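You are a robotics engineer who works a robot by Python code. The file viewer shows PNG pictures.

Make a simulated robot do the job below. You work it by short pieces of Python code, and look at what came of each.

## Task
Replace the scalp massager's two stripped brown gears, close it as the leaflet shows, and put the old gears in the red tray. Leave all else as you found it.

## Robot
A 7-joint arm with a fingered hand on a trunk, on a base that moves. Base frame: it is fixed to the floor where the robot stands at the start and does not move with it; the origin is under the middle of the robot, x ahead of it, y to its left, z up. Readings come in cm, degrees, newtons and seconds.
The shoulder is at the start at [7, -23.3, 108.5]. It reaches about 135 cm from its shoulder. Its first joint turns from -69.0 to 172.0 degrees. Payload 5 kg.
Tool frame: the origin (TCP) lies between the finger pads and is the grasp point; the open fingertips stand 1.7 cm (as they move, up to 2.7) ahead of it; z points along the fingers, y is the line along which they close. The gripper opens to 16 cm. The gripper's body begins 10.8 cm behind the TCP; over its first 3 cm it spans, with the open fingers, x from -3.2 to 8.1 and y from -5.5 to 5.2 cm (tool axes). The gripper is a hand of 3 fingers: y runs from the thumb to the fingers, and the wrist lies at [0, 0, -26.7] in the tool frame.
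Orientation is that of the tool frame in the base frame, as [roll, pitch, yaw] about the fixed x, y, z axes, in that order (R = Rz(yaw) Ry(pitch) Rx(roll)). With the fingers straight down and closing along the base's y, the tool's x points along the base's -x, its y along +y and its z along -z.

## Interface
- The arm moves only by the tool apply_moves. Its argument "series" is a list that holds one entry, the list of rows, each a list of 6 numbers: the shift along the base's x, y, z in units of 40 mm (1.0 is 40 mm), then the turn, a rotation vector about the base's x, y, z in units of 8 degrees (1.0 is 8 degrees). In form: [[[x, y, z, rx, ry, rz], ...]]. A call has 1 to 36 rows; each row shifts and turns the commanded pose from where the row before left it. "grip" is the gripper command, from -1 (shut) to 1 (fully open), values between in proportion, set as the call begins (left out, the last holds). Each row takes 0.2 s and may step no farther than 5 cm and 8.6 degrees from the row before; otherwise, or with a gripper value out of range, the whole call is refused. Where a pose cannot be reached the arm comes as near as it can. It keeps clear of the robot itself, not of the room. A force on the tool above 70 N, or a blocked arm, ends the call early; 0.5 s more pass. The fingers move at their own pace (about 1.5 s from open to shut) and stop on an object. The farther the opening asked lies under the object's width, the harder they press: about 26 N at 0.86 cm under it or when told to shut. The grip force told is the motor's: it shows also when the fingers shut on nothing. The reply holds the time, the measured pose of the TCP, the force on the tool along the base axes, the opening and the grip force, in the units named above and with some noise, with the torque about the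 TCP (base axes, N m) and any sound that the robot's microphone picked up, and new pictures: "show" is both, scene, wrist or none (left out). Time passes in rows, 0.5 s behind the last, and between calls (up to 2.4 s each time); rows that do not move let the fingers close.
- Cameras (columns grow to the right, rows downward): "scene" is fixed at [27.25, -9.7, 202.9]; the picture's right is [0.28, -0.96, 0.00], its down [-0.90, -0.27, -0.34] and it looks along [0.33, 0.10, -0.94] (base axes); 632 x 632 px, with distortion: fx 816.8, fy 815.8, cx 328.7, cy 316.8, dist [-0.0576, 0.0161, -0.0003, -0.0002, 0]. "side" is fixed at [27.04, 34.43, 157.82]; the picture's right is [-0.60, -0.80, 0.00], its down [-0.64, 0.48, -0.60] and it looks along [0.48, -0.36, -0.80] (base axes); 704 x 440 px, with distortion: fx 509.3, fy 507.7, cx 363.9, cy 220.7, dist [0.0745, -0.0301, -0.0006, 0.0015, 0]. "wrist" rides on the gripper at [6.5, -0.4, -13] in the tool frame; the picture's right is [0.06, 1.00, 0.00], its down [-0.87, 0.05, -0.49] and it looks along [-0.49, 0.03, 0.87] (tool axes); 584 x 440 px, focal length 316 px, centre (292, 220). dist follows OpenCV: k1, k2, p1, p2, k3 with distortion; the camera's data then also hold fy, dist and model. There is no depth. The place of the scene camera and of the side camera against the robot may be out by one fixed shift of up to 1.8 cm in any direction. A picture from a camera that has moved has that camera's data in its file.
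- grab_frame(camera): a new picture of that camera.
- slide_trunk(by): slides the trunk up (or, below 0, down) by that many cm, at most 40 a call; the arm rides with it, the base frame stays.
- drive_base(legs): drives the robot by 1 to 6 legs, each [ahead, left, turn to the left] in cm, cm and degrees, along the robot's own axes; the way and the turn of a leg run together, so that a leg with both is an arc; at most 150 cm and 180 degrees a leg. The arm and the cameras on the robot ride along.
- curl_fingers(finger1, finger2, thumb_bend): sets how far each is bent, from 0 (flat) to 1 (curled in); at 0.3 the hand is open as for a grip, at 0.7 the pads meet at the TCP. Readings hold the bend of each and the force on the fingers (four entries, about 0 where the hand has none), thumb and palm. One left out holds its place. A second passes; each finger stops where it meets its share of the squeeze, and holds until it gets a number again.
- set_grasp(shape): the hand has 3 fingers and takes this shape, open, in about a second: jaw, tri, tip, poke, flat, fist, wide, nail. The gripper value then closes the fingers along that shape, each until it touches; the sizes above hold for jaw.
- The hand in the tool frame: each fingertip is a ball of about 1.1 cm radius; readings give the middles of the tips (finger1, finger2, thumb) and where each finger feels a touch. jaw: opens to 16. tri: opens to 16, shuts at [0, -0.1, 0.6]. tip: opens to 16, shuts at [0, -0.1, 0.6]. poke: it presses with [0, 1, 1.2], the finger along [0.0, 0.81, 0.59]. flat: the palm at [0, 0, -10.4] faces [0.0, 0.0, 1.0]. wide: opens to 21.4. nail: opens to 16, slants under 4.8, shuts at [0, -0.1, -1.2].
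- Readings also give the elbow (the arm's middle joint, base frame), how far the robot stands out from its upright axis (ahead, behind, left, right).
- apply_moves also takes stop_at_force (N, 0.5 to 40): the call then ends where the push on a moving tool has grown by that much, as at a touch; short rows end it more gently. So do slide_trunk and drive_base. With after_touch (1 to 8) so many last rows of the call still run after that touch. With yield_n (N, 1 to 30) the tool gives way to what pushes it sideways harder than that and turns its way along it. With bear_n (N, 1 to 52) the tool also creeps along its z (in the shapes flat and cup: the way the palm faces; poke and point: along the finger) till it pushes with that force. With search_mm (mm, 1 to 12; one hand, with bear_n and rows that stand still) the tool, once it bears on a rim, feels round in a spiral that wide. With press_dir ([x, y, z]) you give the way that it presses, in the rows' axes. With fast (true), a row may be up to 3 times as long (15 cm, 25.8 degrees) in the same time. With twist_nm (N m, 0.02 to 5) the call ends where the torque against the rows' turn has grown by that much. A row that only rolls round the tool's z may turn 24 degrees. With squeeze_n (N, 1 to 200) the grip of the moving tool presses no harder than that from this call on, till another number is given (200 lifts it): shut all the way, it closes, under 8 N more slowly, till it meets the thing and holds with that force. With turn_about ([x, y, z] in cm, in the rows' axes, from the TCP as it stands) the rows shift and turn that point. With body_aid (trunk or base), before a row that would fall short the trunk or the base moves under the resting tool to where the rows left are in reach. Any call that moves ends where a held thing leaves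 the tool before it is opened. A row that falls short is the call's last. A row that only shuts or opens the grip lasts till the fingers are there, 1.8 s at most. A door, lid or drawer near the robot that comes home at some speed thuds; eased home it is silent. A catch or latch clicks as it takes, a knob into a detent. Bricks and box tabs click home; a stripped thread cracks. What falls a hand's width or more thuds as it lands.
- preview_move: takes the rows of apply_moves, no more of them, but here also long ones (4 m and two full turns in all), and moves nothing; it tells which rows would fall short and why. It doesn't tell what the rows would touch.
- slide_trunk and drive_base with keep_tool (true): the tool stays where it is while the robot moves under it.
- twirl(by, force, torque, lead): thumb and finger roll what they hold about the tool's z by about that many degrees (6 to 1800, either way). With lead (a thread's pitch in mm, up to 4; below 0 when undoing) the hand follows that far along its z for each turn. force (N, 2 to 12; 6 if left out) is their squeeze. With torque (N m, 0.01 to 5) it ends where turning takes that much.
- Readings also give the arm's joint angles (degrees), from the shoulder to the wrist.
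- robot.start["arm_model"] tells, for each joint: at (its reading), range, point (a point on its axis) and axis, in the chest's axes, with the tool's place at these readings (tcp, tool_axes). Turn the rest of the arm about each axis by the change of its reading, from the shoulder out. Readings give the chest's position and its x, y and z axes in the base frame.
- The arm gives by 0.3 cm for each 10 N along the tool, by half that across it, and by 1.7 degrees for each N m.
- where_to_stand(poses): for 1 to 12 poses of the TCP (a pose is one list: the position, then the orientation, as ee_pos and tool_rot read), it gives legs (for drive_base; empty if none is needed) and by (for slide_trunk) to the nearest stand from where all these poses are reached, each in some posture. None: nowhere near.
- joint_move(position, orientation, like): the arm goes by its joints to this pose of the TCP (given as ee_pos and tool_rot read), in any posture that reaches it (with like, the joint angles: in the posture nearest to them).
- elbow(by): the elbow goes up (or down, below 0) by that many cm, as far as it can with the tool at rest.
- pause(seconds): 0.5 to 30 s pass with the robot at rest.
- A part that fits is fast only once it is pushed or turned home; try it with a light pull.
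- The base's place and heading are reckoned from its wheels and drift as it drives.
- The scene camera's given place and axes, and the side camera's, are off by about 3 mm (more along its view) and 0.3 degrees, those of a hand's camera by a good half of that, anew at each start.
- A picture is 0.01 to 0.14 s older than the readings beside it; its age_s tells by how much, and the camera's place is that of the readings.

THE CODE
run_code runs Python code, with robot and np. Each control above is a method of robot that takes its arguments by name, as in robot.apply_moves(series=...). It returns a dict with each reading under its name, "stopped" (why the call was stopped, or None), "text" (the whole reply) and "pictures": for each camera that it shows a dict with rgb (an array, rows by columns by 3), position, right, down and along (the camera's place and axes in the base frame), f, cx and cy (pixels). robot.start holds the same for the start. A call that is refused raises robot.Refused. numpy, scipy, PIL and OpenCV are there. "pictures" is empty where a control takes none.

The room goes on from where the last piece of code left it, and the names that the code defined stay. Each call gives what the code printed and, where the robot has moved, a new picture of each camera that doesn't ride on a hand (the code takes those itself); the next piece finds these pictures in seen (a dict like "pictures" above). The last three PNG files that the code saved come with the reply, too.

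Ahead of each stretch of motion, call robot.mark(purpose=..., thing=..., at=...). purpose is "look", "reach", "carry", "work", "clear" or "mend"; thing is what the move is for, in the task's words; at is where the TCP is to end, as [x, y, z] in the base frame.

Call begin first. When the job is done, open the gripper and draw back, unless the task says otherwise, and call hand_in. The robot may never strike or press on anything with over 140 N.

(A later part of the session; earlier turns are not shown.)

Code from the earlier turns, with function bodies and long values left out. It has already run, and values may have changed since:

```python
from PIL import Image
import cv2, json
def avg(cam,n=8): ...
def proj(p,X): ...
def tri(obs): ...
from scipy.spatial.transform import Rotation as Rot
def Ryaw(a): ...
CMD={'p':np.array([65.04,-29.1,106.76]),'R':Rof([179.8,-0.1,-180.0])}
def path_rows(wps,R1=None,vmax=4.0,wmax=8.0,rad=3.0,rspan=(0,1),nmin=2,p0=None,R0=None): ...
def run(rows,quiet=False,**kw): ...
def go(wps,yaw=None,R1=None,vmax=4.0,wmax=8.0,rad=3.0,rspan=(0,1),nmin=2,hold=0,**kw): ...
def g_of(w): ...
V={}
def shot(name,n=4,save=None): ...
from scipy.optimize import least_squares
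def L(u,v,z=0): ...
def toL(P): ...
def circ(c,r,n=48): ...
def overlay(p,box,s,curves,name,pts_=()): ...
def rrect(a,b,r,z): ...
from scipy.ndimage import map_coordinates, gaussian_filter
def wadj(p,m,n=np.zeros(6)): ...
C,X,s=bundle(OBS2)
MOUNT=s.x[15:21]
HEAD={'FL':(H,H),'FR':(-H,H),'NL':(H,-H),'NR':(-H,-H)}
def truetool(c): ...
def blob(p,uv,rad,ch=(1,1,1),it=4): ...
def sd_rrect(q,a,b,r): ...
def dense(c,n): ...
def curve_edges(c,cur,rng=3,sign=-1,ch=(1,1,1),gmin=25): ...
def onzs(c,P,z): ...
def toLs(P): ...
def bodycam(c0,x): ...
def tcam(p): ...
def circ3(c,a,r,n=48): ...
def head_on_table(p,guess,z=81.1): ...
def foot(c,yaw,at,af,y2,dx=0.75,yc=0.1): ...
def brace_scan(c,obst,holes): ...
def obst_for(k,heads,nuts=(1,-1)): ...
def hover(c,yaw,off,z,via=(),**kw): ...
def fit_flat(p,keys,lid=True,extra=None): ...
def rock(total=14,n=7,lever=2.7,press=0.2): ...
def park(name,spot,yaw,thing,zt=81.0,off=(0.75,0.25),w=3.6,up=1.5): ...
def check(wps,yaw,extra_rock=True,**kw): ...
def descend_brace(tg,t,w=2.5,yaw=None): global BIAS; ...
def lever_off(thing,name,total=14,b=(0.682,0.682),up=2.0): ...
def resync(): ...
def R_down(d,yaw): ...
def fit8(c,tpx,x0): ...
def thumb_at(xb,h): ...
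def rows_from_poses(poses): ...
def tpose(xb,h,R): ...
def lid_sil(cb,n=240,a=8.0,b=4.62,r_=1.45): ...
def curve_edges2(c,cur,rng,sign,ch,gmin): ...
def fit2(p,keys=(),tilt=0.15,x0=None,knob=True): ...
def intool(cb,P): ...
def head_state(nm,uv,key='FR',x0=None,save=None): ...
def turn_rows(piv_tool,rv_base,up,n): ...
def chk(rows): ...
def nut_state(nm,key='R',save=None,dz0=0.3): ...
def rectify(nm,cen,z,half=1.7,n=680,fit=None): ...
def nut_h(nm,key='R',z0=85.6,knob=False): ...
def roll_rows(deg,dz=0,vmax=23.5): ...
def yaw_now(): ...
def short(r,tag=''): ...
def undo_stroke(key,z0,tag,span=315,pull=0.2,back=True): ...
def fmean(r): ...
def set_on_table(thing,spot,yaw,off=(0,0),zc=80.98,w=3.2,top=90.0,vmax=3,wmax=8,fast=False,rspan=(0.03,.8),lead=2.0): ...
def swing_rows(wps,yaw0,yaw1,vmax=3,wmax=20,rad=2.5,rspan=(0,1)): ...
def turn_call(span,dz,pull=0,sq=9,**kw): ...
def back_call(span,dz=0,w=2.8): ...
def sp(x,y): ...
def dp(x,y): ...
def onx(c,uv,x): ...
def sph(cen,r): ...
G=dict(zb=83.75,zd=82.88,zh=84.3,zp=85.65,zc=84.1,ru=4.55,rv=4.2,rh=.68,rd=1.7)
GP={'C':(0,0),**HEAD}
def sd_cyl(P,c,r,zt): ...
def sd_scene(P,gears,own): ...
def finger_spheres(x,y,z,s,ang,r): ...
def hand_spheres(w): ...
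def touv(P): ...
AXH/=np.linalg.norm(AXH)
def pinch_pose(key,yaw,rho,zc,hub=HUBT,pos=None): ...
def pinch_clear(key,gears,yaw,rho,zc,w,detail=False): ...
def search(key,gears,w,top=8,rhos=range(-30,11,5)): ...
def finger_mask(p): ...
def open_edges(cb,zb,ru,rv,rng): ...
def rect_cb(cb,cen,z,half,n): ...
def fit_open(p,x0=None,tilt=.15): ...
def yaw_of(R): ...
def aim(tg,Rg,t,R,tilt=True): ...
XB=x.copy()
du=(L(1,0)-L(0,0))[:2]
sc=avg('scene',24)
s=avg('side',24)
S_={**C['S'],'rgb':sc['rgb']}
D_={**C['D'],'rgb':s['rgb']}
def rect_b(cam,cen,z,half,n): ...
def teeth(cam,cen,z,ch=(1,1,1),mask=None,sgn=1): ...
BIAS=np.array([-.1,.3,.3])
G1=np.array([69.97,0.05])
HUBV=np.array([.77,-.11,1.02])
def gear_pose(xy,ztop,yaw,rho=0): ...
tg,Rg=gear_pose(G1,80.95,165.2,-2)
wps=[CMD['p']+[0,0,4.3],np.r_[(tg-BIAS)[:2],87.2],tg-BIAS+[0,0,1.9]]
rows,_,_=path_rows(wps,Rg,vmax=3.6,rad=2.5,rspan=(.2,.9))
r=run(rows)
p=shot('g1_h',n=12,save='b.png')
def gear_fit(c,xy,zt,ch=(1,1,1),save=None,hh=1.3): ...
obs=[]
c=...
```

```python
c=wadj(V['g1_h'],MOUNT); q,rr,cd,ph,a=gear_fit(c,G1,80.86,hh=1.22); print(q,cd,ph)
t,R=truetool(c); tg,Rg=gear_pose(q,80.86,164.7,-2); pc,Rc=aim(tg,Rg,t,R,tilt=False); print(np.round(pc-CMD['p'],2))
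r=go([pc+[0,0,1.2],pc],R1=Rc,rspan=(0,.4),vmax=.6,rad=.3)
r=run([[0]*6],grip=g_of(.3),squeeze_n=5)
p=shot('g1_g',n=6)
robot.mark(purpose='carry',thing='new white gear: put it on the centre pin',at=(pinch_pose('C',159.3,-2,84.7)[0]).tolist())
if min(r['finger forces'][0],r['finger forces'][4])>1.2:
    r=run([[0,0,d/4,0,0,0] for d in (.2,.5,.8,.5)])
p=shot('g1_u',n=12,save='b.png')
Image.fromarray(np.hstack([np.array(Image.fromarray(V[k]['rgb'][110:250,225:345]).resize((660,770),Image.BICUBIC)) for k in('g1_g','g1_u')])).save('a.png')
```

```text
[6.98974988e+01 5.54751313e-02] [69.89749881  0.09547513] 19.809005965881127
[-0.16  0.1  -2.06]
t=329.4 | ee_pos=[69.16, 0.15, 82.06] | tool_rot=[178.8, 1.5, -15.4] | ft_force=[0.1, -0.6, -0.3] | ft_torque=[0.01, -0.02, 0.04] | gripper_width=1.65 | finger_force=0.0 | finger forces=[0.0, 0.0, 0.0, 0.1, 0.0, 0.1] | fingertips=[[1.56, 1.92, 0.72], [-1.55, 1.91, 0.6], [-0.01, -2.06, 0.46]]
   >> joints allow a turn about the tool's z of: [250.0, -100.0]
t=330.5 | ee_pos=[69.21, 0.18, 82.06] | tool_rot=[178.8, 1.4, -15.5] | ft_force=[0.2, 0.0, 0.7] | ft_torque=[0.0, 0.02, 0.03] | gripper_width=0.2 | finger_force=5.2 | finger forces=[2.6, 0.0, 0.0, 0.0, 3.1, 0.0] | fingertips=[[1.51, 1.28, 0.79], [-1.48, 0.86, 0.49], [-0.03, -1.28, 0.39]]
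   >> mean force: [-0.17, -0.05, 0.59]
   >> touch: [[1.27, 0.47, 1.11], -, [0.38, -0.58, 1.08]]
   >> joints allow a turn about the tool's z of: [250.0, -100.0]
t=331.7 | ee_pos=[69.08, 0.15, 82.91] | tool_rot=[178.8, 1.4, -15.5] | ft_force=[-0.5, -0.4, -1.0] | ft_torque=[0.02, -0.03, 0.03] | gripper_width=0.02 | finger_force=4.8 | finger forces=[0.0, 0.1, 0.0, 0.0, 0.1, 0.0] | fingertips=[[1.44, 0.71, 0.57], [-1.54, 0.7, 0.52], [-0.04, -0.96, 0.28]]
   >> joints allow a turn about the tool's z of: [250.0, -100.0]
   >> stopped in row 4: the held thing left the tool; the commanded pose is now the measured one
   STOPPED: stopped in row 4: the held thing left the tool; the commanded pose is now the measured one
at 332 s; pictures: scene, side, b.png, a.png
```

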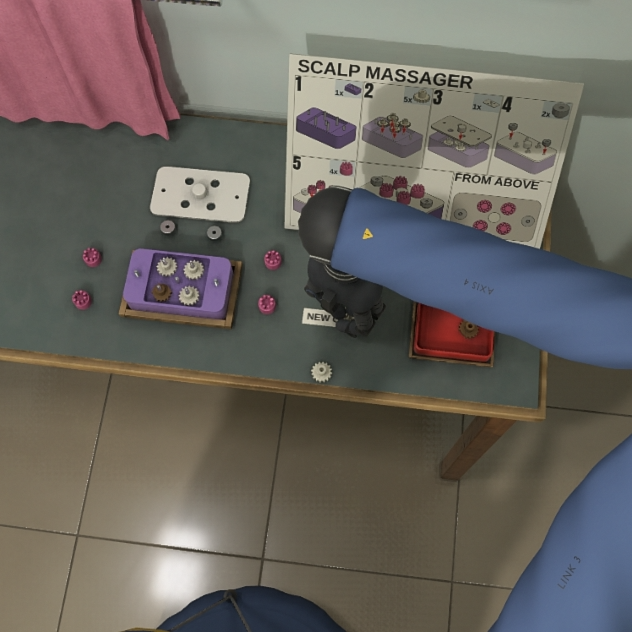

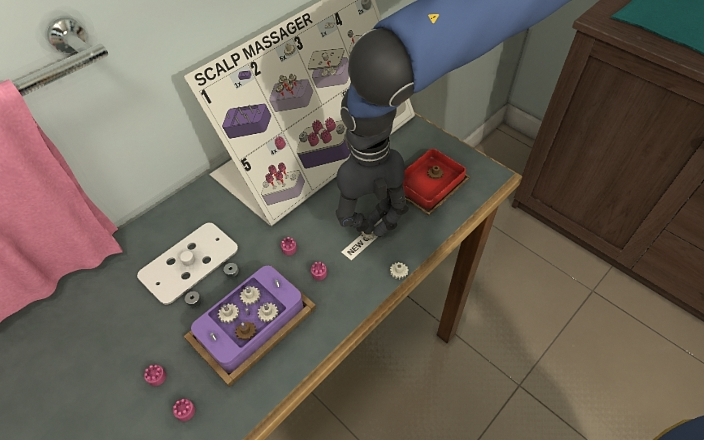

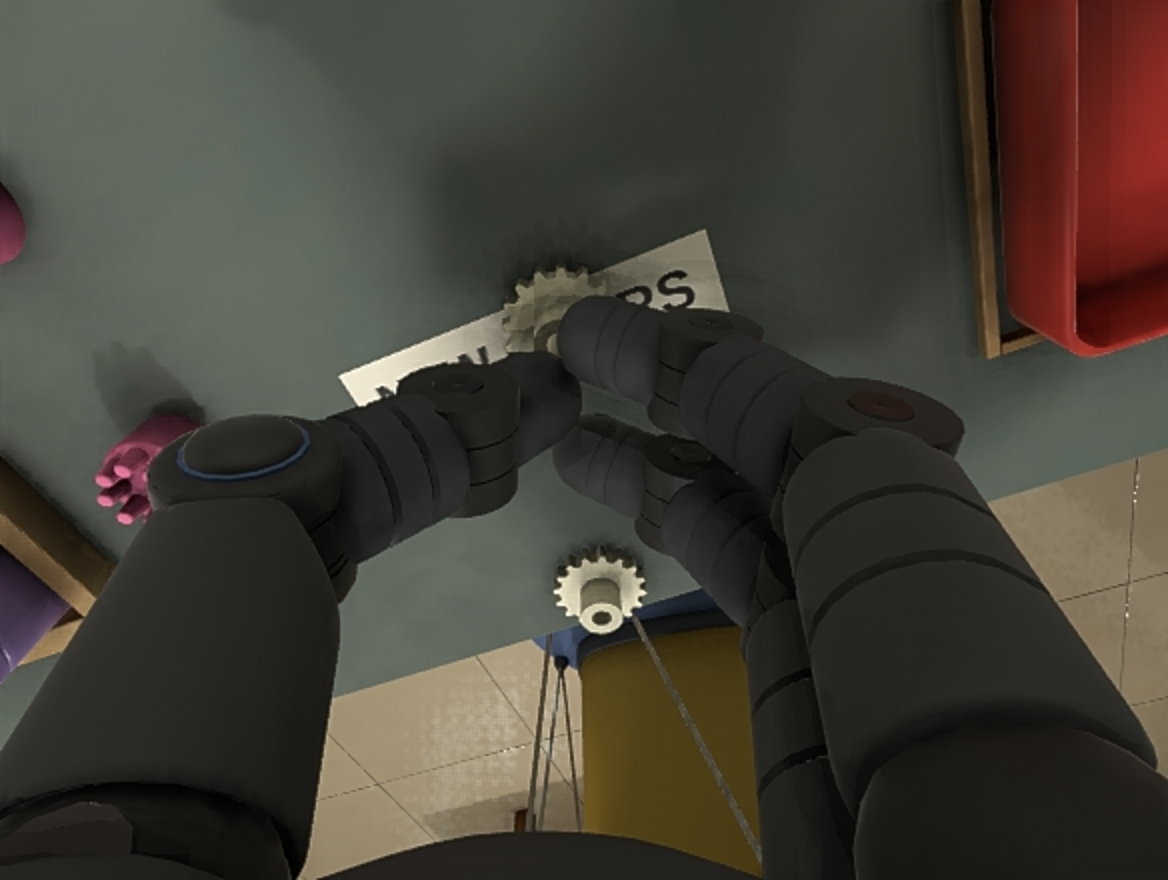

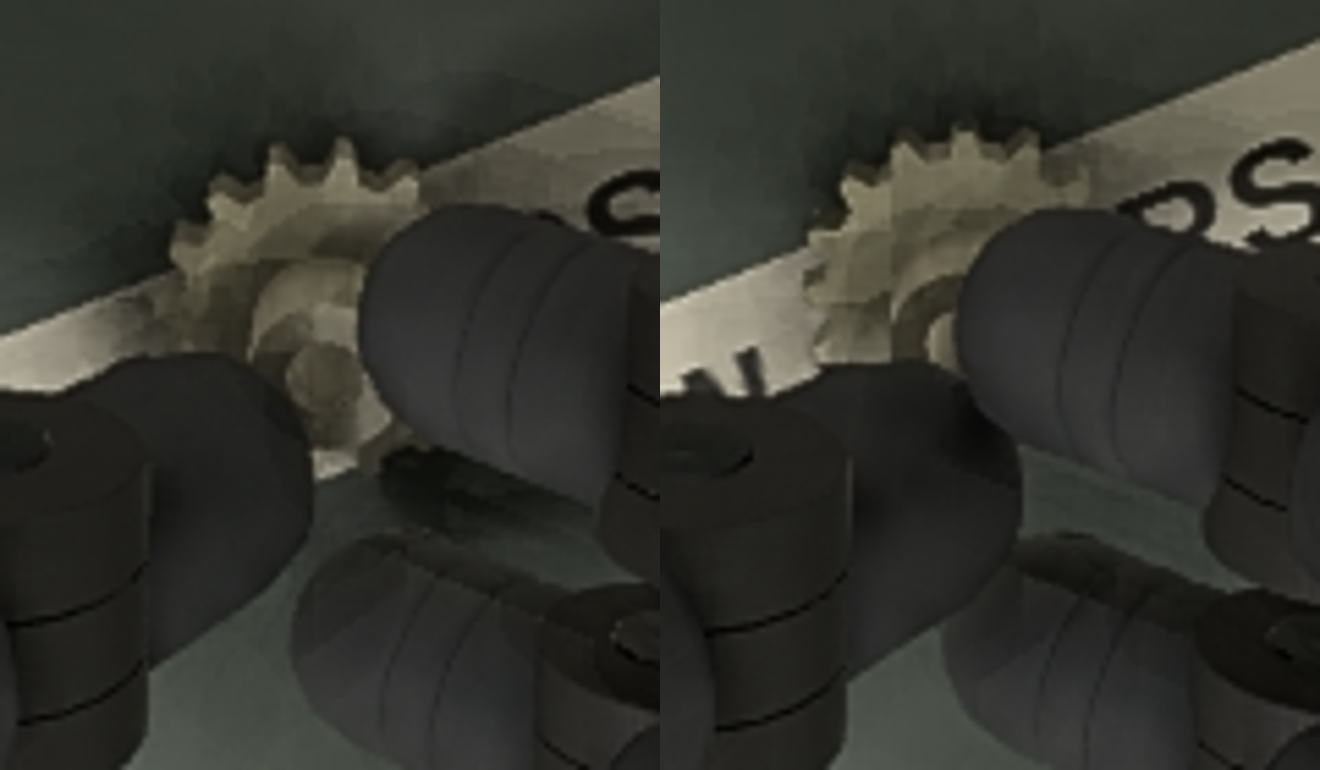

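```python
def hub_in_tool(p,x0,z,ch=(1,1,1),save=None,gmin=10):
    c=tcam(p); q=np.array(x0[:2],float)
    for it in range(3):
        E=curve_edges(c,circ(np.r_[q,z],.33)[:-1],rng=4 if it==0 else 2,sign=1,ch=ch,gmin=gmin)
        f=least_squares(lambda q:np.linalg.norm(onzs(c,E,z)[:,:2]-q[:2],axis=1)-q[2],[*q,.33],loss='cauchy',f_scale=.015).x; q=f[:2]
    E2=curve_edges(c,circ(np.r_[q,z],.7)[:-1],rng=2,sign=-1,ch=ch,gmin=gmin); r2=np.linalg.norm(onzs(c,E2,z)[:,:2]-q,axis=1)
    return np.round(q,3),round(f[2],3),round(np.median(r2),3),len(E),len(E2)
for nm in ['gC_3','gC_4','gC_5']: print(nm,hub_in_tool(V[nm],(.8,-.1),.7),hub_in_tool(V[nm],(.8,-.1),1.06))
p=V['g1_h']; print('g1_h',hub_in_tool(p,(.7,-.1),3.1))
print('gC_1',hub_in_tool(V['gC_1'],(.8,-.1),1.43),'gC_h',hub_in_tool(V['gC_h'],(.5,-.1),3.95))
# bundle adjustment of pin tops over many views
feat={'FL':(2.2,2.2,85.65),'FR':(-2.2,2.2,85.65),'NL':(2.2,-2.2,85.65),'NR':(-2.2,-2.2,85.65),'sR':(-6.32,0,85.15),'sL':(6.32,0,85.15)}
obs={'nR_s1':dict(NR=(569,193),FR=(746,291),FL=(877,90)),'nR_s2':dict(NR=(414,258),FR=(611,196),NL=(313,27)),'nR_c':dict(FR=(635,536),FL=(738,614)),
 'nR_t':dict(FR=(493,531),FL=(495,648),NL=(639,652)),'nR_o':dict(NL=(234,154),NR=(391,321),FR=(543,197)),'nL_se':dict(NL=(538,538),NR=(584,644),FR=(721,614),sR=(678,703)),
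 'nL_s2':dict(NR=(367,595),FR=(504,647),sR=(394,692)),'lid_h':dict(NL=(529,438),FR=(599,220),sR=(788,220)),'nL_parked':dict(FL=(625,805)),'nR_parked':dict(FR=(474,795)),
 'gC_h':dict(NL=(539,447),FR=(604,232),sR=(793,229)),'gC_1':dict(NL=(530,481),FR=(616,240),FL=(431,333),sR=(835,240))}
tiles=[]
O=[]
for nm,d in obs.items():
    c=wadj(V[nm],MOUNT)
    for k,uv in d.items():
        uv=np.array(uv)/2-.25; O.append((nm,k,uv))
        im=cv2.getRectSubPix(V[nm]['rgb'],(15,15),tuple(map(float,uv))); im=cv2.resize(im,(150,150),interpolation=cv2.INTER_CUBIC); cv2.drawMarker(im,(75,75),(255,0,0),cv2.MARKER_CROSS,8,1); cv2.putText(im,nm+k,(2,12),0,.4,(255,255,0)); tiles.append(im)
while len(tiles)%8: tiles.append(tiles[0]*0)
Image.fromarray(np.vstack([np.hstack(tiles[i:i+8]) for i in range(0,len(tiles),8)])).save('a.png')
```

```text
gC_3 (array([ 0.922, -0.06 ]), np.float64(0.333), np.float64(0.683), 48, 33) (array([ 0.777, -0.06 ]), np.float64(0.342), np.float64(0.701), 48, 34)
gC_4 (array([ 0.924, -0.059]), np.float64(0.334), np.float64(0.681), 48, 33) (array([ 0.779, -0.059]), np.float64(0.343), np.float64(0.699), 48, 35)
gC_5 (array([ 0.938, -0.128]), np.float64(0.33), np.float64(0.681), 48, 29) (array([ 0.793, -0.13 ]), np.float64(0.338), np.float64(0.697), 48, 30)
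g1_h (array([ 0.628, -0.22 ]), np.float64(0.335), np.float64(0.683), 48, 41)
gC_1 (array([ 0.822, -0.103]), np.float64(0.356), np.float64(0.704), 38, 48) gC_h (array([ 0.374, -0.095]), np.float64(0.357), np.float64(0.7), 33, 42)
at 332 s; pictures: a.png
```

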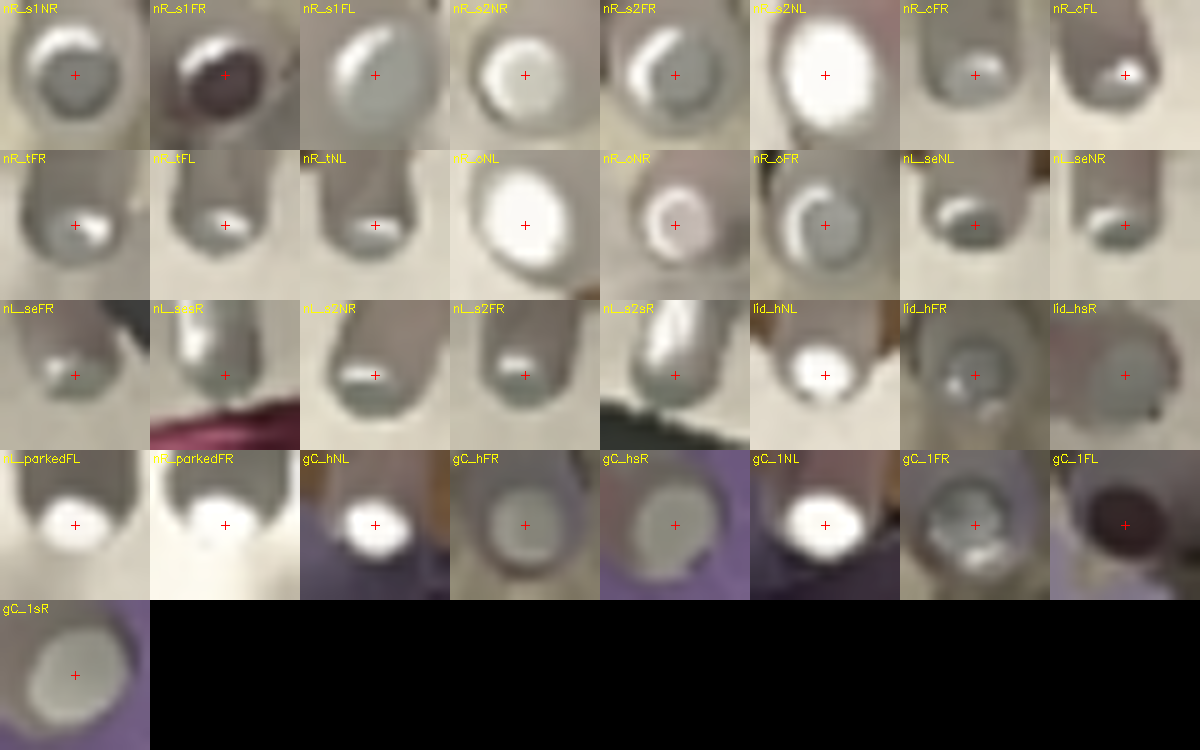

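```python
corr=[(.1,.5),(-.1,.5),(.5,.5),(.2,.2),(0,0),(.3,.1),(0,.7),(-1,.7),(.3,1.2),(-.5,.5),(-.4,1),(.2,-.3),(.3,-.2),(.1,.1),(-.2,.2),(-.2,.5),(.1,.5),(0,.3),(-.7,1.7),(-.3,.7),(-.3,.8),(-.2,-.3),(0,-.3),(.7,.3),(.1,0),(-.3,-.5),(.1,.3),(.1,.1),(.2,.1),(0,.1),(-.5,-.5),(.1,-.3),(.2,.2)]
O2=[(nm,k,uv+np.array(c_)) for (nm,k,uv),c_ in zip(O,corr)]
names=list(obs); cams={nm:wadj(V[nm],MOUNT) for nm in names}
def featP(g,k):
    if k=='sR': return L(-g[2],0,g[3])
    return L(np.sign(HEAD[k][0])*g[0],np.sign(HEAD[k][1])*g[0],g[1])
def bres(q,mfree):
    g=q[:4]; m=q[4:7]; e=[]; X=q[10:].reshape(-1,6); mean=np.r_[q[7:9],0,0,0,q[9]]
    cbs={}
    for nm,x in zip(names,X):
        c=cams[nm]; Rt=truetool(c)[1]
        cbs[nm]=bodycam({**c,'position':c['position']+Rt.apply(m)},x+mean)
    for nm,k,uv in O2: e+=list((proj(cbs[nm],featP(g,k))-uv)/.35)
    return np.r_[e,(X/[.1,.1,.05,.12,.12,.35]).ravel(),m/mfree]
for mfree in (.001,.1):
    q=least_squares(bres,np.r_[2.2,85.65,6.32,85.15,np.zeros(6+6*len(names))],args=(mfree,),loss='soft_l1')
    J=q.jac; sd=np.sqrt(np.diag(np.linalg.inv(J.T@J)))
    print(mfree,np.round(q.x[:10],3),np.round(sd[:7],3),round(q.cost,1))
print(MOUNT)
```

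```text
0.001 [ 2.1810e+00  8.5649e+01  6.2580e+00  8.5215e+01  0.0000e+00  0.0000e+00
  0.0000e+00 -1.9800e-01 -3.1000e-02  1.0800e-01] [0.008 0.045 0.028 0.056 0.001 0.001 0.001] 19.1
0.1 [ 2.1880e+00  8.5605e+01  6.2780e+00  8.5170e+01  5.9000e-02  3.3000e-02
  1.0000e-03 -1.8400e-01 -3.7000e-02  1.0900e-01] [0.01  0.118 0.035 0.124 0.05  0.035 0.1  ] 17.9
[-0.01084745  0.30560178 -0.0266106  -0.00988384  0.01488612 -0.04704582]
at 332 s; pictures: none, as the robot has not moved
```

```python
HEAD={k:(np.sign(v[0])*2.18,np.sign(v[1])*2.18) for k,v in HEAD.items()}; NUT={'R':(-6.26,0),'L':(6.26,0)}; GP={'C':(0,0),**HEAD}
FE={**{k:(*v,85.65) for k,v in HEAD.items()},'sR':(-6.26,0,85.21),'sL':(6.26,0,85.21)}
# edge points per picture (old fits only serve to find them)
ED={}
for nm in names:
    p=V[nm]
    if nm.startswith('gC'):
        x,cb,t,R=fit_open(p); E1,E1v,E2=open_edges(cb,G['zb'],G['ru'],G['rv'],2); ED[nm]=('open',np.r_[E1,E1v],E2,x)
    elif 'parked' not in nm:
        x,cb,t=fit2(p,[],knob=False); top,vis=lid_sil(cb,240,8.0,4.6,1.44); P,ok=curve_edges2(cb,top,2.5,-1,(1,1,1),45); ED[nm]=('lid',P[ok&~vis],P[ok&vis],x)
nn=list(ED)
def cres(q):
    a,b,rc,zl,zb,ru,rv=q[:7]; X=q[7:].reshape(-1,6); e=[]
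    for nm,x in zip(nn,X):
        cb=bodycam(cams[nm],x); kind,E1,E2,_=ED[nm]
        for n2,k,uv in O2:
            if n2==nm: e+=list((proj(cb,L(*FE[k]))-uv)/.35)
        w=np.sqrt(25/len(E1))
        if kind=='lid': e+=list(sd_rrect(toLs(onzs(cb,E1,zl)),a,b,rc)/.04*w)
        else: e+=list(sd_rrect(toLs(onzs(cb,E1,zb)),a,b,rc)/.04*w)+list(sd_rrect(toLs(onzs(cb,E2,zb)),ru,rv,.3)/.04*w)
        e+=list((x-[-.18,0,0,0,0,0])/[.2,.2,.05,.12,.12,.6])
    return np.array(e)
q=least_squares(cres,np.r_[8,4.6,1.44,84.03,83.55,4.6,4.2,np.concatenate([ED[n][3] for n in nn])],loss='soft_l1')
print(np.round(q.x[:7],3),np.round(np.sqrt(np.diag(np.linalg.inv(q.jac.T@q.jac)))[:7],3))
XX=dict(zip(nn,q.x[7:].reshape(-1,6))); print({k:np.round(v,2).tolist() for k,v in XX.items()})
for nm in ['gC_h','gC_1']:
    cb=bodycam(cams[nm],XX[nm])
    for k in ['FL','FR']:
        cc,ph,a=teeth(cb,L(*GP[k]),83.0); d=(toL(cb['position'])[:2]-GP[k])/(cb['position'][2]-83); print(nm,k,np.round(toL(np.r_[cc,0])[:2],2),np.round(d,2))
    for k,z in [('C',84.3),('NL',84.3)]:
        E=curve_edges(cb,circ(L(*GP[k],z),.683)[:-1],rng=3,sign=0,gmin=8)
        f=least_squares(lambda q:np.linalg.norm(toLs(onzs(cb,E,q[2]))[:,:2]-q[:2],axis=1)-.683,[*GP[k],z],loss='cauchy',f_scale=.015).x; print(nm,k,'hub',np.round(f,2))
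```

```text
[ 7.928  4.565  1.435 84.187 83.671  4.553  4.162] [0.015 0.008 0.027 0.02  0.027 0.014 0.011]
{'nR_s1': [-0.21, -0.14, 0.02, 0.07, -0.16, 0.24], 'nR_s2': [-0.19, -0.17, 0.02, 0.04, -0.39, 0.69], 'nR_c': [-0.06, -0.06, 0.0, -0.03, -0.08, -0.24], 'nR_t': [-0.17, -0.01, 0.02, 0.13, -0.26, -0.12], 'nR_o': [-0.21, -0.07, -0.0, 0.06, -0.52, 0.53], 'nL_se': [-0.16, -0.07, -0.05, 0.08, -0.04, -0.16], 'nL_s2': [-0.2, 0.04, -0.03, 0.01, -0.06, 0.04], 'lid_h': [-0.05, -0.01, 0.04, 0.14, -0.13, -0.25], 'gC_h': [-0.19, 0.06, 0.01, 0.02, -0.01, -0.08], 'gC_1': [-0.2, 0.04, 0.14, 0.08, -0.01, -0.13]}
gC_h FL [2.19 2.14] [-0.29  0.16]
gC_h FR [-2.17  2.1 ] [-0.05  0.16]
gC_h C hub [-7.000e-02  8.000e-02  8.466e+01]
gC_h NL hub [ 1.59 -1.38 86.35]
gC_1 FL [2.19 2.1 ] [-0.32  0.2 ]
gC_1 FR [-2.17  2.1 ] [-0.04  0.2 ]
gC_1 C hub [-7.000e-02  1.200e-01  8.471e+01]
gC_1 NL hub [ 1.73 -1.43 85.81]
at 332 s; pictures: none, as the robot has not moved
```

```python
OA,OB,OR=7.928,4.565,1.435
G.update(zb=83.67,zd=83.24,zh=84.48,zc=84.5,ru=4.553,rv=4.162,rh=.683,rd=1.64,zl=84.19)
def open_edges(cb,zb,ru,rv,rng):
    top=dense(rrect(OA,OB,OR,zb),240); nrm=np.roll(top,-1,0)-np.roll(top,1,0); nrm=np.c_[nrm[:,1],-nrm[:,0],0*nrm[:,0]]
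    if np.mean(np.sum(nrm*(top-top.mean(0)),1))<0: nrm=-nrm
    vis=np.sum(nrm*(cb['position']-top),1)>0
    P,ok=curve_edges2(cb,top,rng,-1,(.6,-.2,1),14); E1=P[ok&~vis]; E1v=P[ok&vis]
    P,ok=curve_edges2(cb,dense(rrect(ru,rv,.3,zb),160),rng,1,(.6,-.2,1),14); E2=P[ok]
    return E1,E1v,E2
def fit_open(p,x0=None,tilt=.15):
    c=wadj(p,MOUNT); x=np.array(XB if x0 is None else x0,float)
    for it in range(3):
        cb=bodycam(c,x); E1,E1v,E2=open_edges(cb,G['zb'],G['ru'],G['rv'],5 if it==0 else 2)
        def res(x):
            cb=bodycam(c,x)
            return np.r_[sd_rrect(toLs(onzs(cb,np.r_[E1,E1v],G['zb'])),OA,OB,OR)/.05,sd_rrect(toLs(onzs(cb,E2,G['zb'])),G['ru'],G['rv'],.3)/.05,np.repeat(x[3:5]/tilt/3,9),np.repeat(x[:3]/.5,2)]
        x=least_squares(res,x,loss='soft_l1' if it==0 else 'cauchy').x
    cb=bodycam(c,x); t,R=truetool(cb); return x,cb,t,R
for nm in ['gC_1','gC_2','gC_3','gC_4']:
    x,cb,t,R=fit_open(V[nm]); print(nm,np.round(x,2),np.round(t,2),'hub seat in tool',np.round(intool(cb,L(0,0,84.48)),2),'pin top',np.round(intool(cb,L(0,0,84.5)),2))
BIAS=np.zeros(3); resync()
robot.mark(purpose='mend',thing='new white gear: pinch its hub lower',at=(CMD['p']-[0,0,1.3]).tolist())
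r=run([[0]*6],grip=g_of(1.9))
p=shot('g1_h2',n=12,save='b.png')
c=wadj(p,MOUNT); print(gear_fit(c,G1,80.88,save='a.png',hh=1.22)); print(truetool(c)[0],yaw_of(truetool(c)[1]))
```

```text
gC_1 [-0.21  0.05  0.15  0.01 -0.1  -0.05] [66.26 26.97 85.66] hub seat in tool [ 0.86 -0.11  1.16] pin top [ 0.86 -0.11  1.14]
gC_2 [-0.22  0.11 -0.03  0.06 -0.11  0.05] [66.28 26.98 85.3 ] hub seat in tool [ 0.83 -0.09  0.79] pin top [ 0.83 -0.09  0.77]
gC_3 [-0.19  0.01  0.06  0.03 -0.13  0.13] [66.32 26.99 86.21] hub seat in tool [ 0.83 -0.08  1.7 ] pin top [ 0.83 -0.08  1.68]
gC_4 [-0.18  0.05  0.04 -0.01 -0.01  0.11] [66.32 27.01 89.2 ] hub seat in tool [ 0.91 -0.1   4.69] pin top [ 0.91 -0.1   4.67]
t=332.6 | ee_pos=[69.06, 0.15, 82.94] | tool_rot=[178.8, 1.4, -15.5] | ft_force=[-0.3, -1.2, -1.2] | ft_torque=[-0.01, 0.02, 0.0] | gripper_width=1.9 | finger_force=0.1 | finger forces=[0.0, 0.0, 0.0, 0.0, 0.0, 0.0] | fingertips=[[1.54, 1.95, 0.55], [-1.54, 1.91, 0.61], [0.04, -2.09, 0.49]]
   >> mean force: [-0.14, -0.19, 0.03]
   >> joints allow a turn about the tool's z of: [250.0, -100.0]
(array([69.81746711,  0.31098977]), np.float64(0.33526198199114715), array([69.81746711,  0.31098977]), np.float64(9.810819063349042), np.float64(43.34825788464428))
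[69.07294718  0.24049322 82.92875117] 164.4781939459845
at 333 s; pictures: scene, side, b.png, a.png
```

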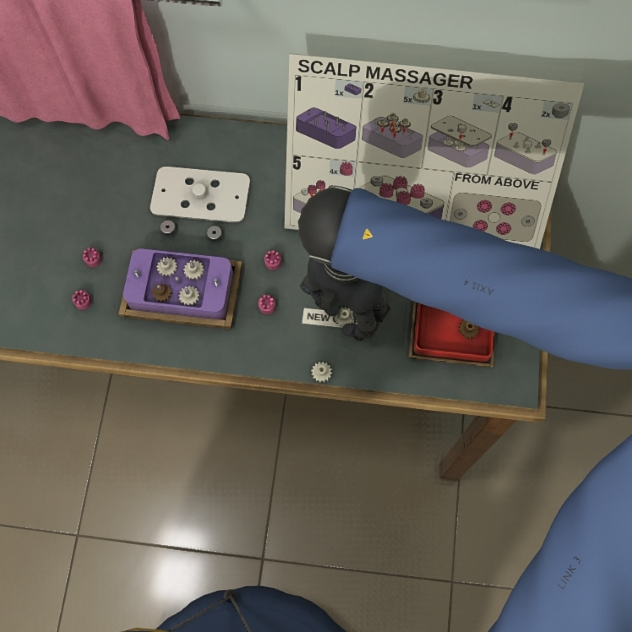

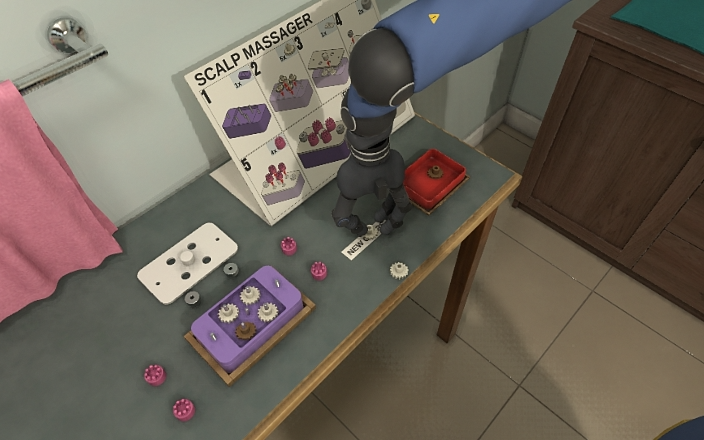

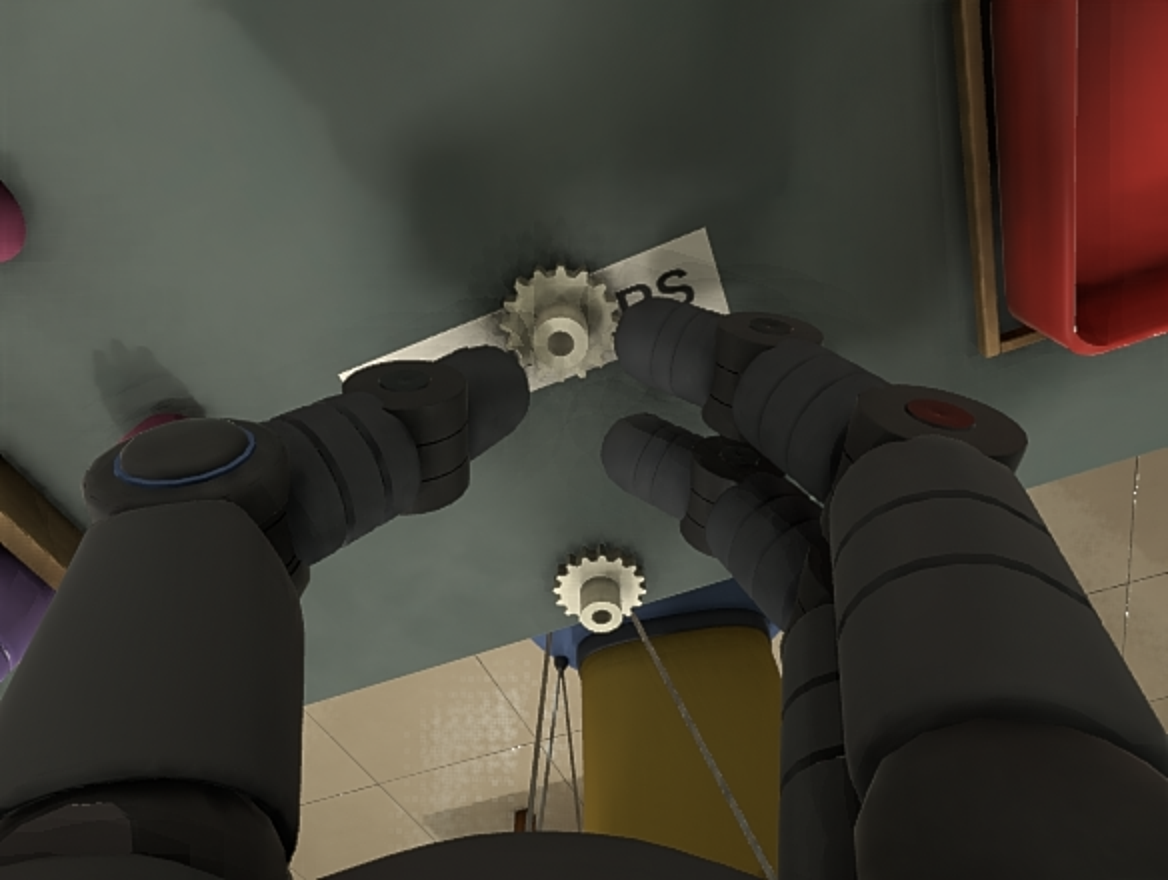

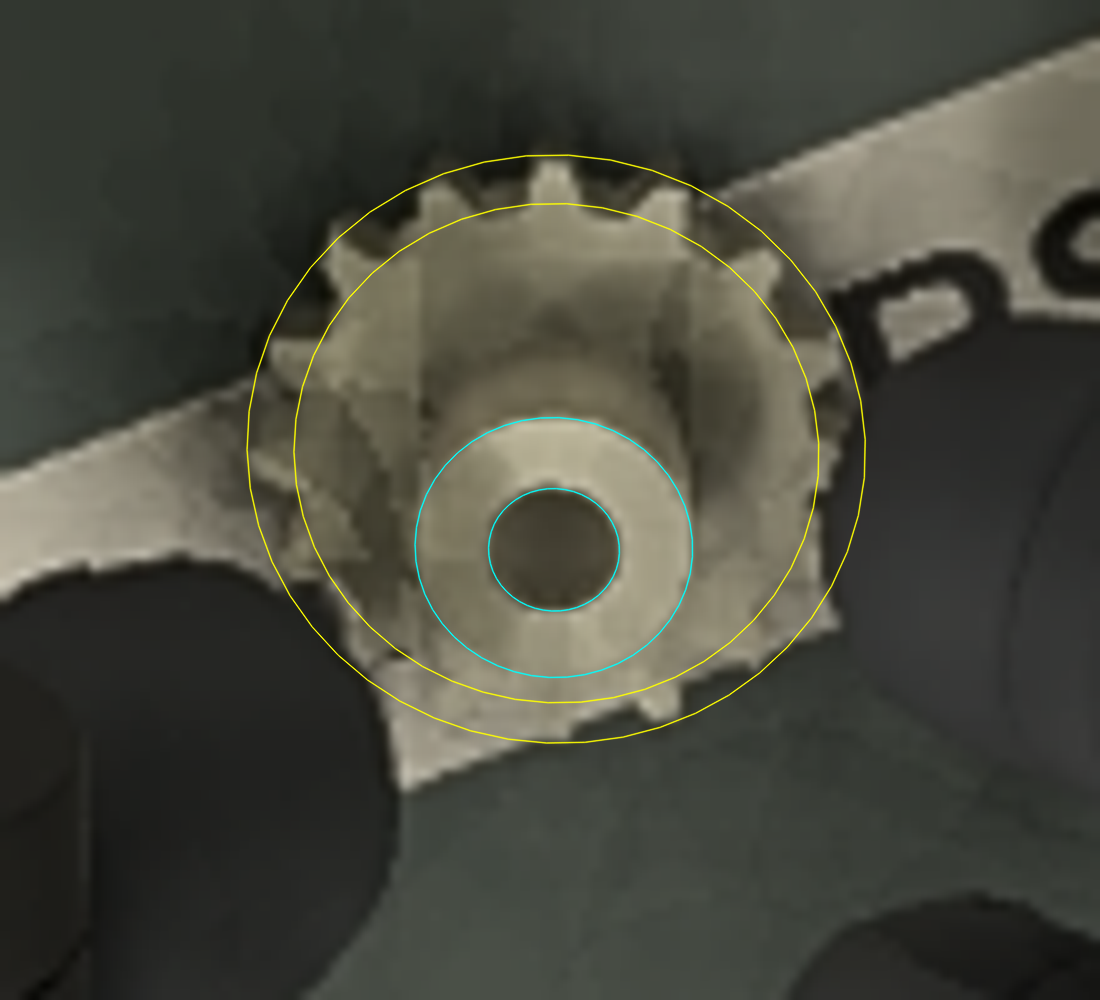

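```python
HUBV=np.array([.8,-.1,.68])
c=wadj(V['g1_h2'],MOUNT); q,rr,cd,ph,a=gear_fit(c,G1,80.88,hh=1.22)
t,R=truetool(c); tg,Rg=gear_pose(q,80.88,154.6,-2); pc,Rc=aim(tg,Rg,t,R,tilt=False); print(np.round(pc-CMD['p'],2),tg)
r=go([pc+[0,0,.8],pc],R1=Rc,rspan=(0,.6),vmax=.5,wmax=5,rad=.3,grip=g_of(1.6))
p=shot('g1_p',n=8); print(hub_in_tool(p,(.8,-.1),.68))
r=run([[0]*6],grip=g_of(.3),squeeze_n=5)
p=shot('g1_g2',n=8,save='b.png'); print(hub_in_tool(p,(.8,-.1),.68,gmin=5))
Image.fromarray(np.hstack([np.array(Image.fromarray(V[k]['rgb'][110:250,225:345]).resize((660,770),Image.BICUBIC)) for k in('g1_p','g1_g2')])).save('a.png')
```

```text
[ 0.    0.32 -1.34] [69.0761038   0.56359739 81.58637796]
t=333.9 | ee_pos=[69.16, 0.56, 81.69] | tool_rot=[178.8, 1.6, -25.2] | ft_force=[0.2, 0.6, 0.3] | ft_torque=[0.02, -0.02, 0.02] | gripper_width=1.48 | finger_force=0.1 | finger forces=[0.0, 0.0, 0.1, 0.0, 0.0, 0.1] | fingertips=[[1.47, 1.9, 0.62], [-1.48, 1.91, 0.71], [0.02, -2.0, 0.55]]
   >> joints allow a turn about the tool's z of: [240.0, -110.0]
(array([ 0.811, -0.041]), np.float64(0.334), np.float64(0.692), 48, 48)
t=334.8 | ee_pos=[69.16, 0.55, 81.7] | tool_rot=[178.8, 1.6, -25.1] | ft_force=[0.4, 0.2, -0.1] | ft_torque=[0.02, 0.05, -0.03] | gripper_width=0.41 | finger_force=4.9 | finger forces=[1.4, 0.0, 0.1, 0.1, 1.7, 0.1] | fingertips=[[1.55, 1.39, 0.71], [-1.48, 0.81, 0.6], [-0.09, -1.65, 0.49]]
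   >> mean force: [-0.3, 0.08, 0.3]
   >> touch: [[1.03, 1.16, 1.7], -, [0.42, -0.85, 0.73]]
   >> joints allow a turn about the tool's z of: [240.0, -110.0]
(array([ 0.829, -0.162]), np.float64(0.337), np.float64(0.685), 48, 48)
at 335 s; pictures: scene, side, b.png, a.png
```

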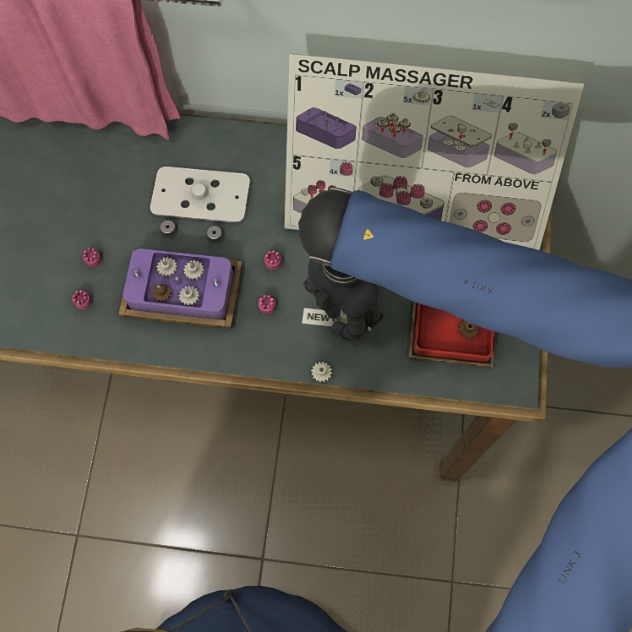

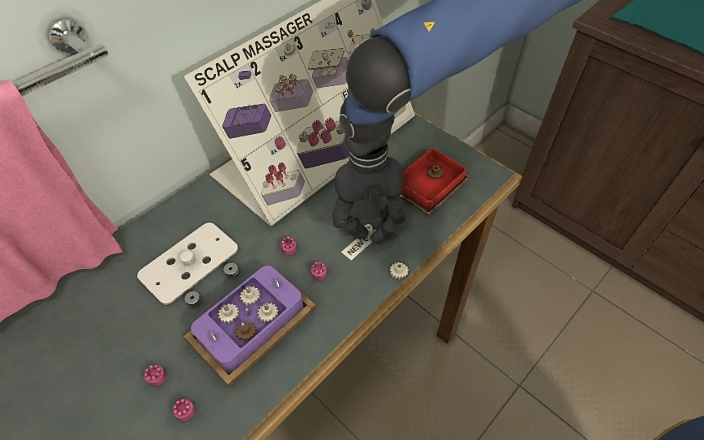

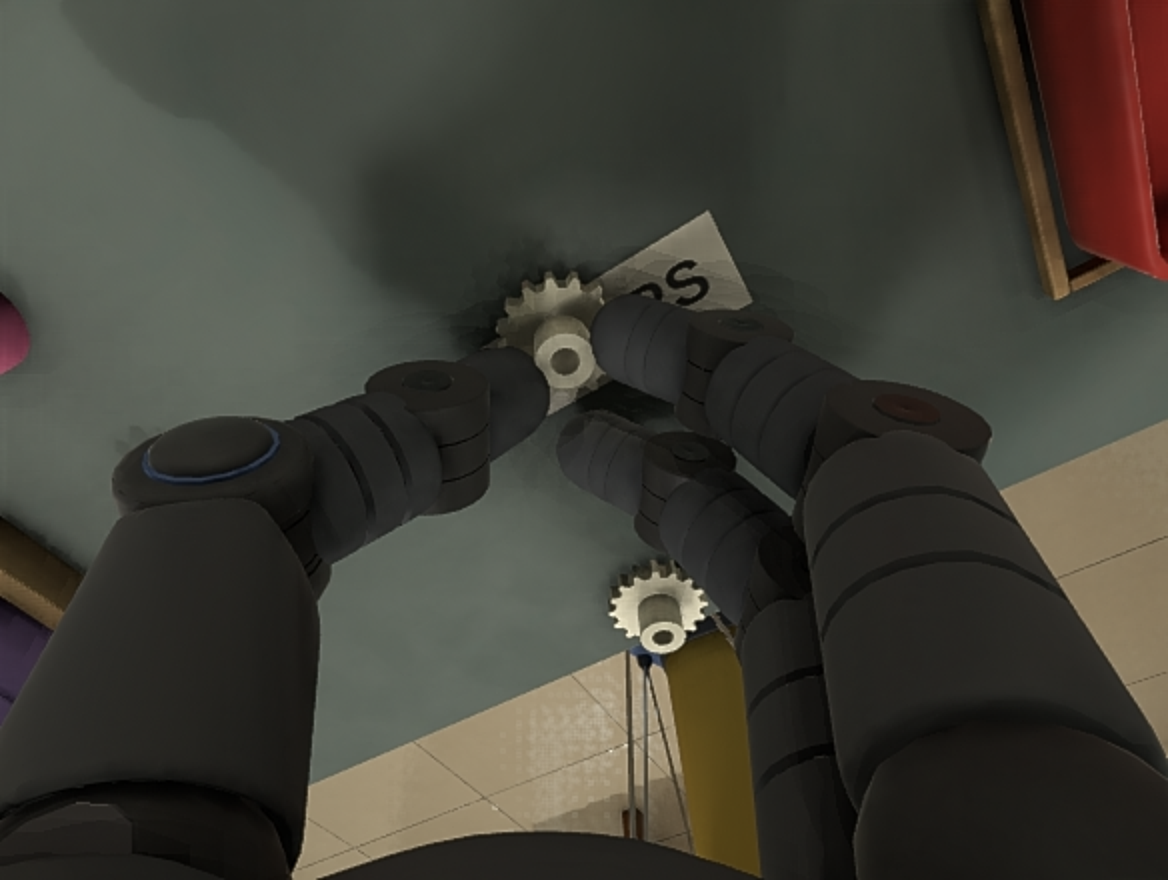

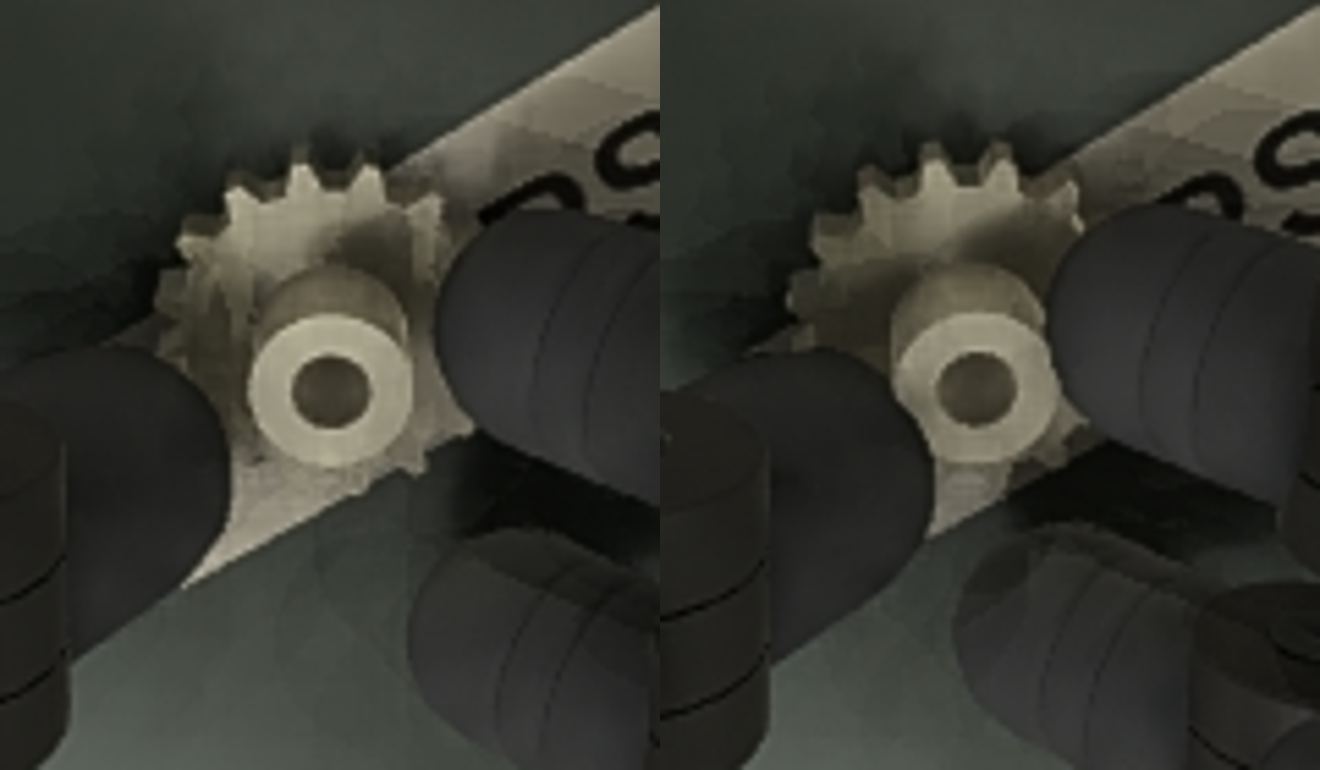

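```python
robot.mark(purpose='carry',thing='new white gear: put it on the centre pin',at=(pinch_pose('C',159.3,-2,84.7)[0]).tolist())
r=run([[0,0,d/4,0,0,0] for d in (.02,.05,.1,.25,.4,.3)])
p=shot('g1_u2',n=12,save='b.png'); print(hub_in_tool(p,(.8,-.1),.68,gmin=5))
def gear_in_hand(p,x0=(.83,-.12,.68),save=None,ch=(1,1,1),lim=.3):
    "hub-top centre, axis (pointing from the hub's top to the disc) and tooth phase, in the tool frame"
    c=tcam(p); z=x0[2]
    for it in range(2):
        q,rb,rh,_,_=hub_in_tool(p,x0[:2] if it==0 else q,z,ch,gmin=5)
        if it==0:
            k=(.335/rb*.5+.683/rh*.5)**.7; P=c['position']+(np.r_[q,z]-c['position'])*k; q,z=P[:2],P[2]
    top=np.r_[q,z]
    f=gaussian_filter(p['rgb'].astype(float)@np.array(ch,float),.5); fm=gaussian_filter(finger_mask(p).astype(float),1.)
    th=np.radians(np.arange(-85,70,1.5)); best=None
    for ax in np.arange(-lim,lim+.001,.01):
        for ay in np.arange(-lim,lim+.001,.01):
            a=np.array([ax,ay,1]); a/=np.linalg.norm(a); e1=np.cross([0,1,0],a); e1/=np.linalg.norm(e1); e2=np.cross(a,e1); cen=top+a*1.22
            ring_=np.outer(np.cos(th),e1)+np.outer(np.sin(th),e2)
            S=[map_coordinates(f,proj(c,cen+ring_*r_)[:,::-1].T,order=1) for r_ in(1.34,1.47,1.57,1.72)]
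            A=[((s_-gaussian_filter(s_,8,mode='reflect'))*np.exp(16j*th)).mean() for s_ in S]
            sc_=abs(A[1]+A[2])-abs(A[0])-.5*abs(A[3])
            if best is None or sc_>best[0]: best=(sc_,a,(np.degrees(np.angle(A[1]+A[2]))/16)%22.5,cen)
    _,a,ph,cen=best
    if save: overlay(c,(230,115,340,215),10,[(circ3(top,a,.335),1),(circ3(top,a,.683),1),(circ3(cen,a,1.64),2),(circ3(cen,a,1.40),2),(circ3(cen,a,.683),2)],save)
    return top,a,ph
print(gear_in_hand(V['g1_p'],lim=.12)); print(gear_in_hand(V['g1_u2'],save='a.png',lim=.2))
```

```text
t=336.5 | ee_pos=[69.02, 0.54, 82.6] | tool_rot=[178.8, 1.6, -25.1] | ft_force=[0.1, 0.2, -0.2] | ft_torque=[0.0, -0.01, 0.0] | gripper_width=0.37 | finger_force=5.6 | finger forces=[4.1, 0.0, 0.0, 0.0, 4.5, 0.1] | fingertips=[[1.46, 1.53, 0.83], [-1.52, 0.73, 0.43], [0.01, -1.43, 0.51]]
   >> touch: [[1.14, 1.19, 1.63], -, [0.56, -1.11, 1.33]]
   >> joints allow a turn about the tool's z of: [240.0, -110.0]
(array([ 0.83 , -0.003]), np.float64(0.333), np.float64(0.675), 48, 46)
(array([ 0.831     , -0.041     ,  0.63182906]), array([-5.54667955e-17, -3.99680383e-02,  9.99200959e-01]), np.float64(11.003090063552136))
(array([ 0.795    , -0.002    ,  0.7657427]), array([ 0.19245009, -0.19245009,  0.96225045]), np.float64(11.986518151120094))
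at 336 s; pictures: scene, side, b.png, a.png
```

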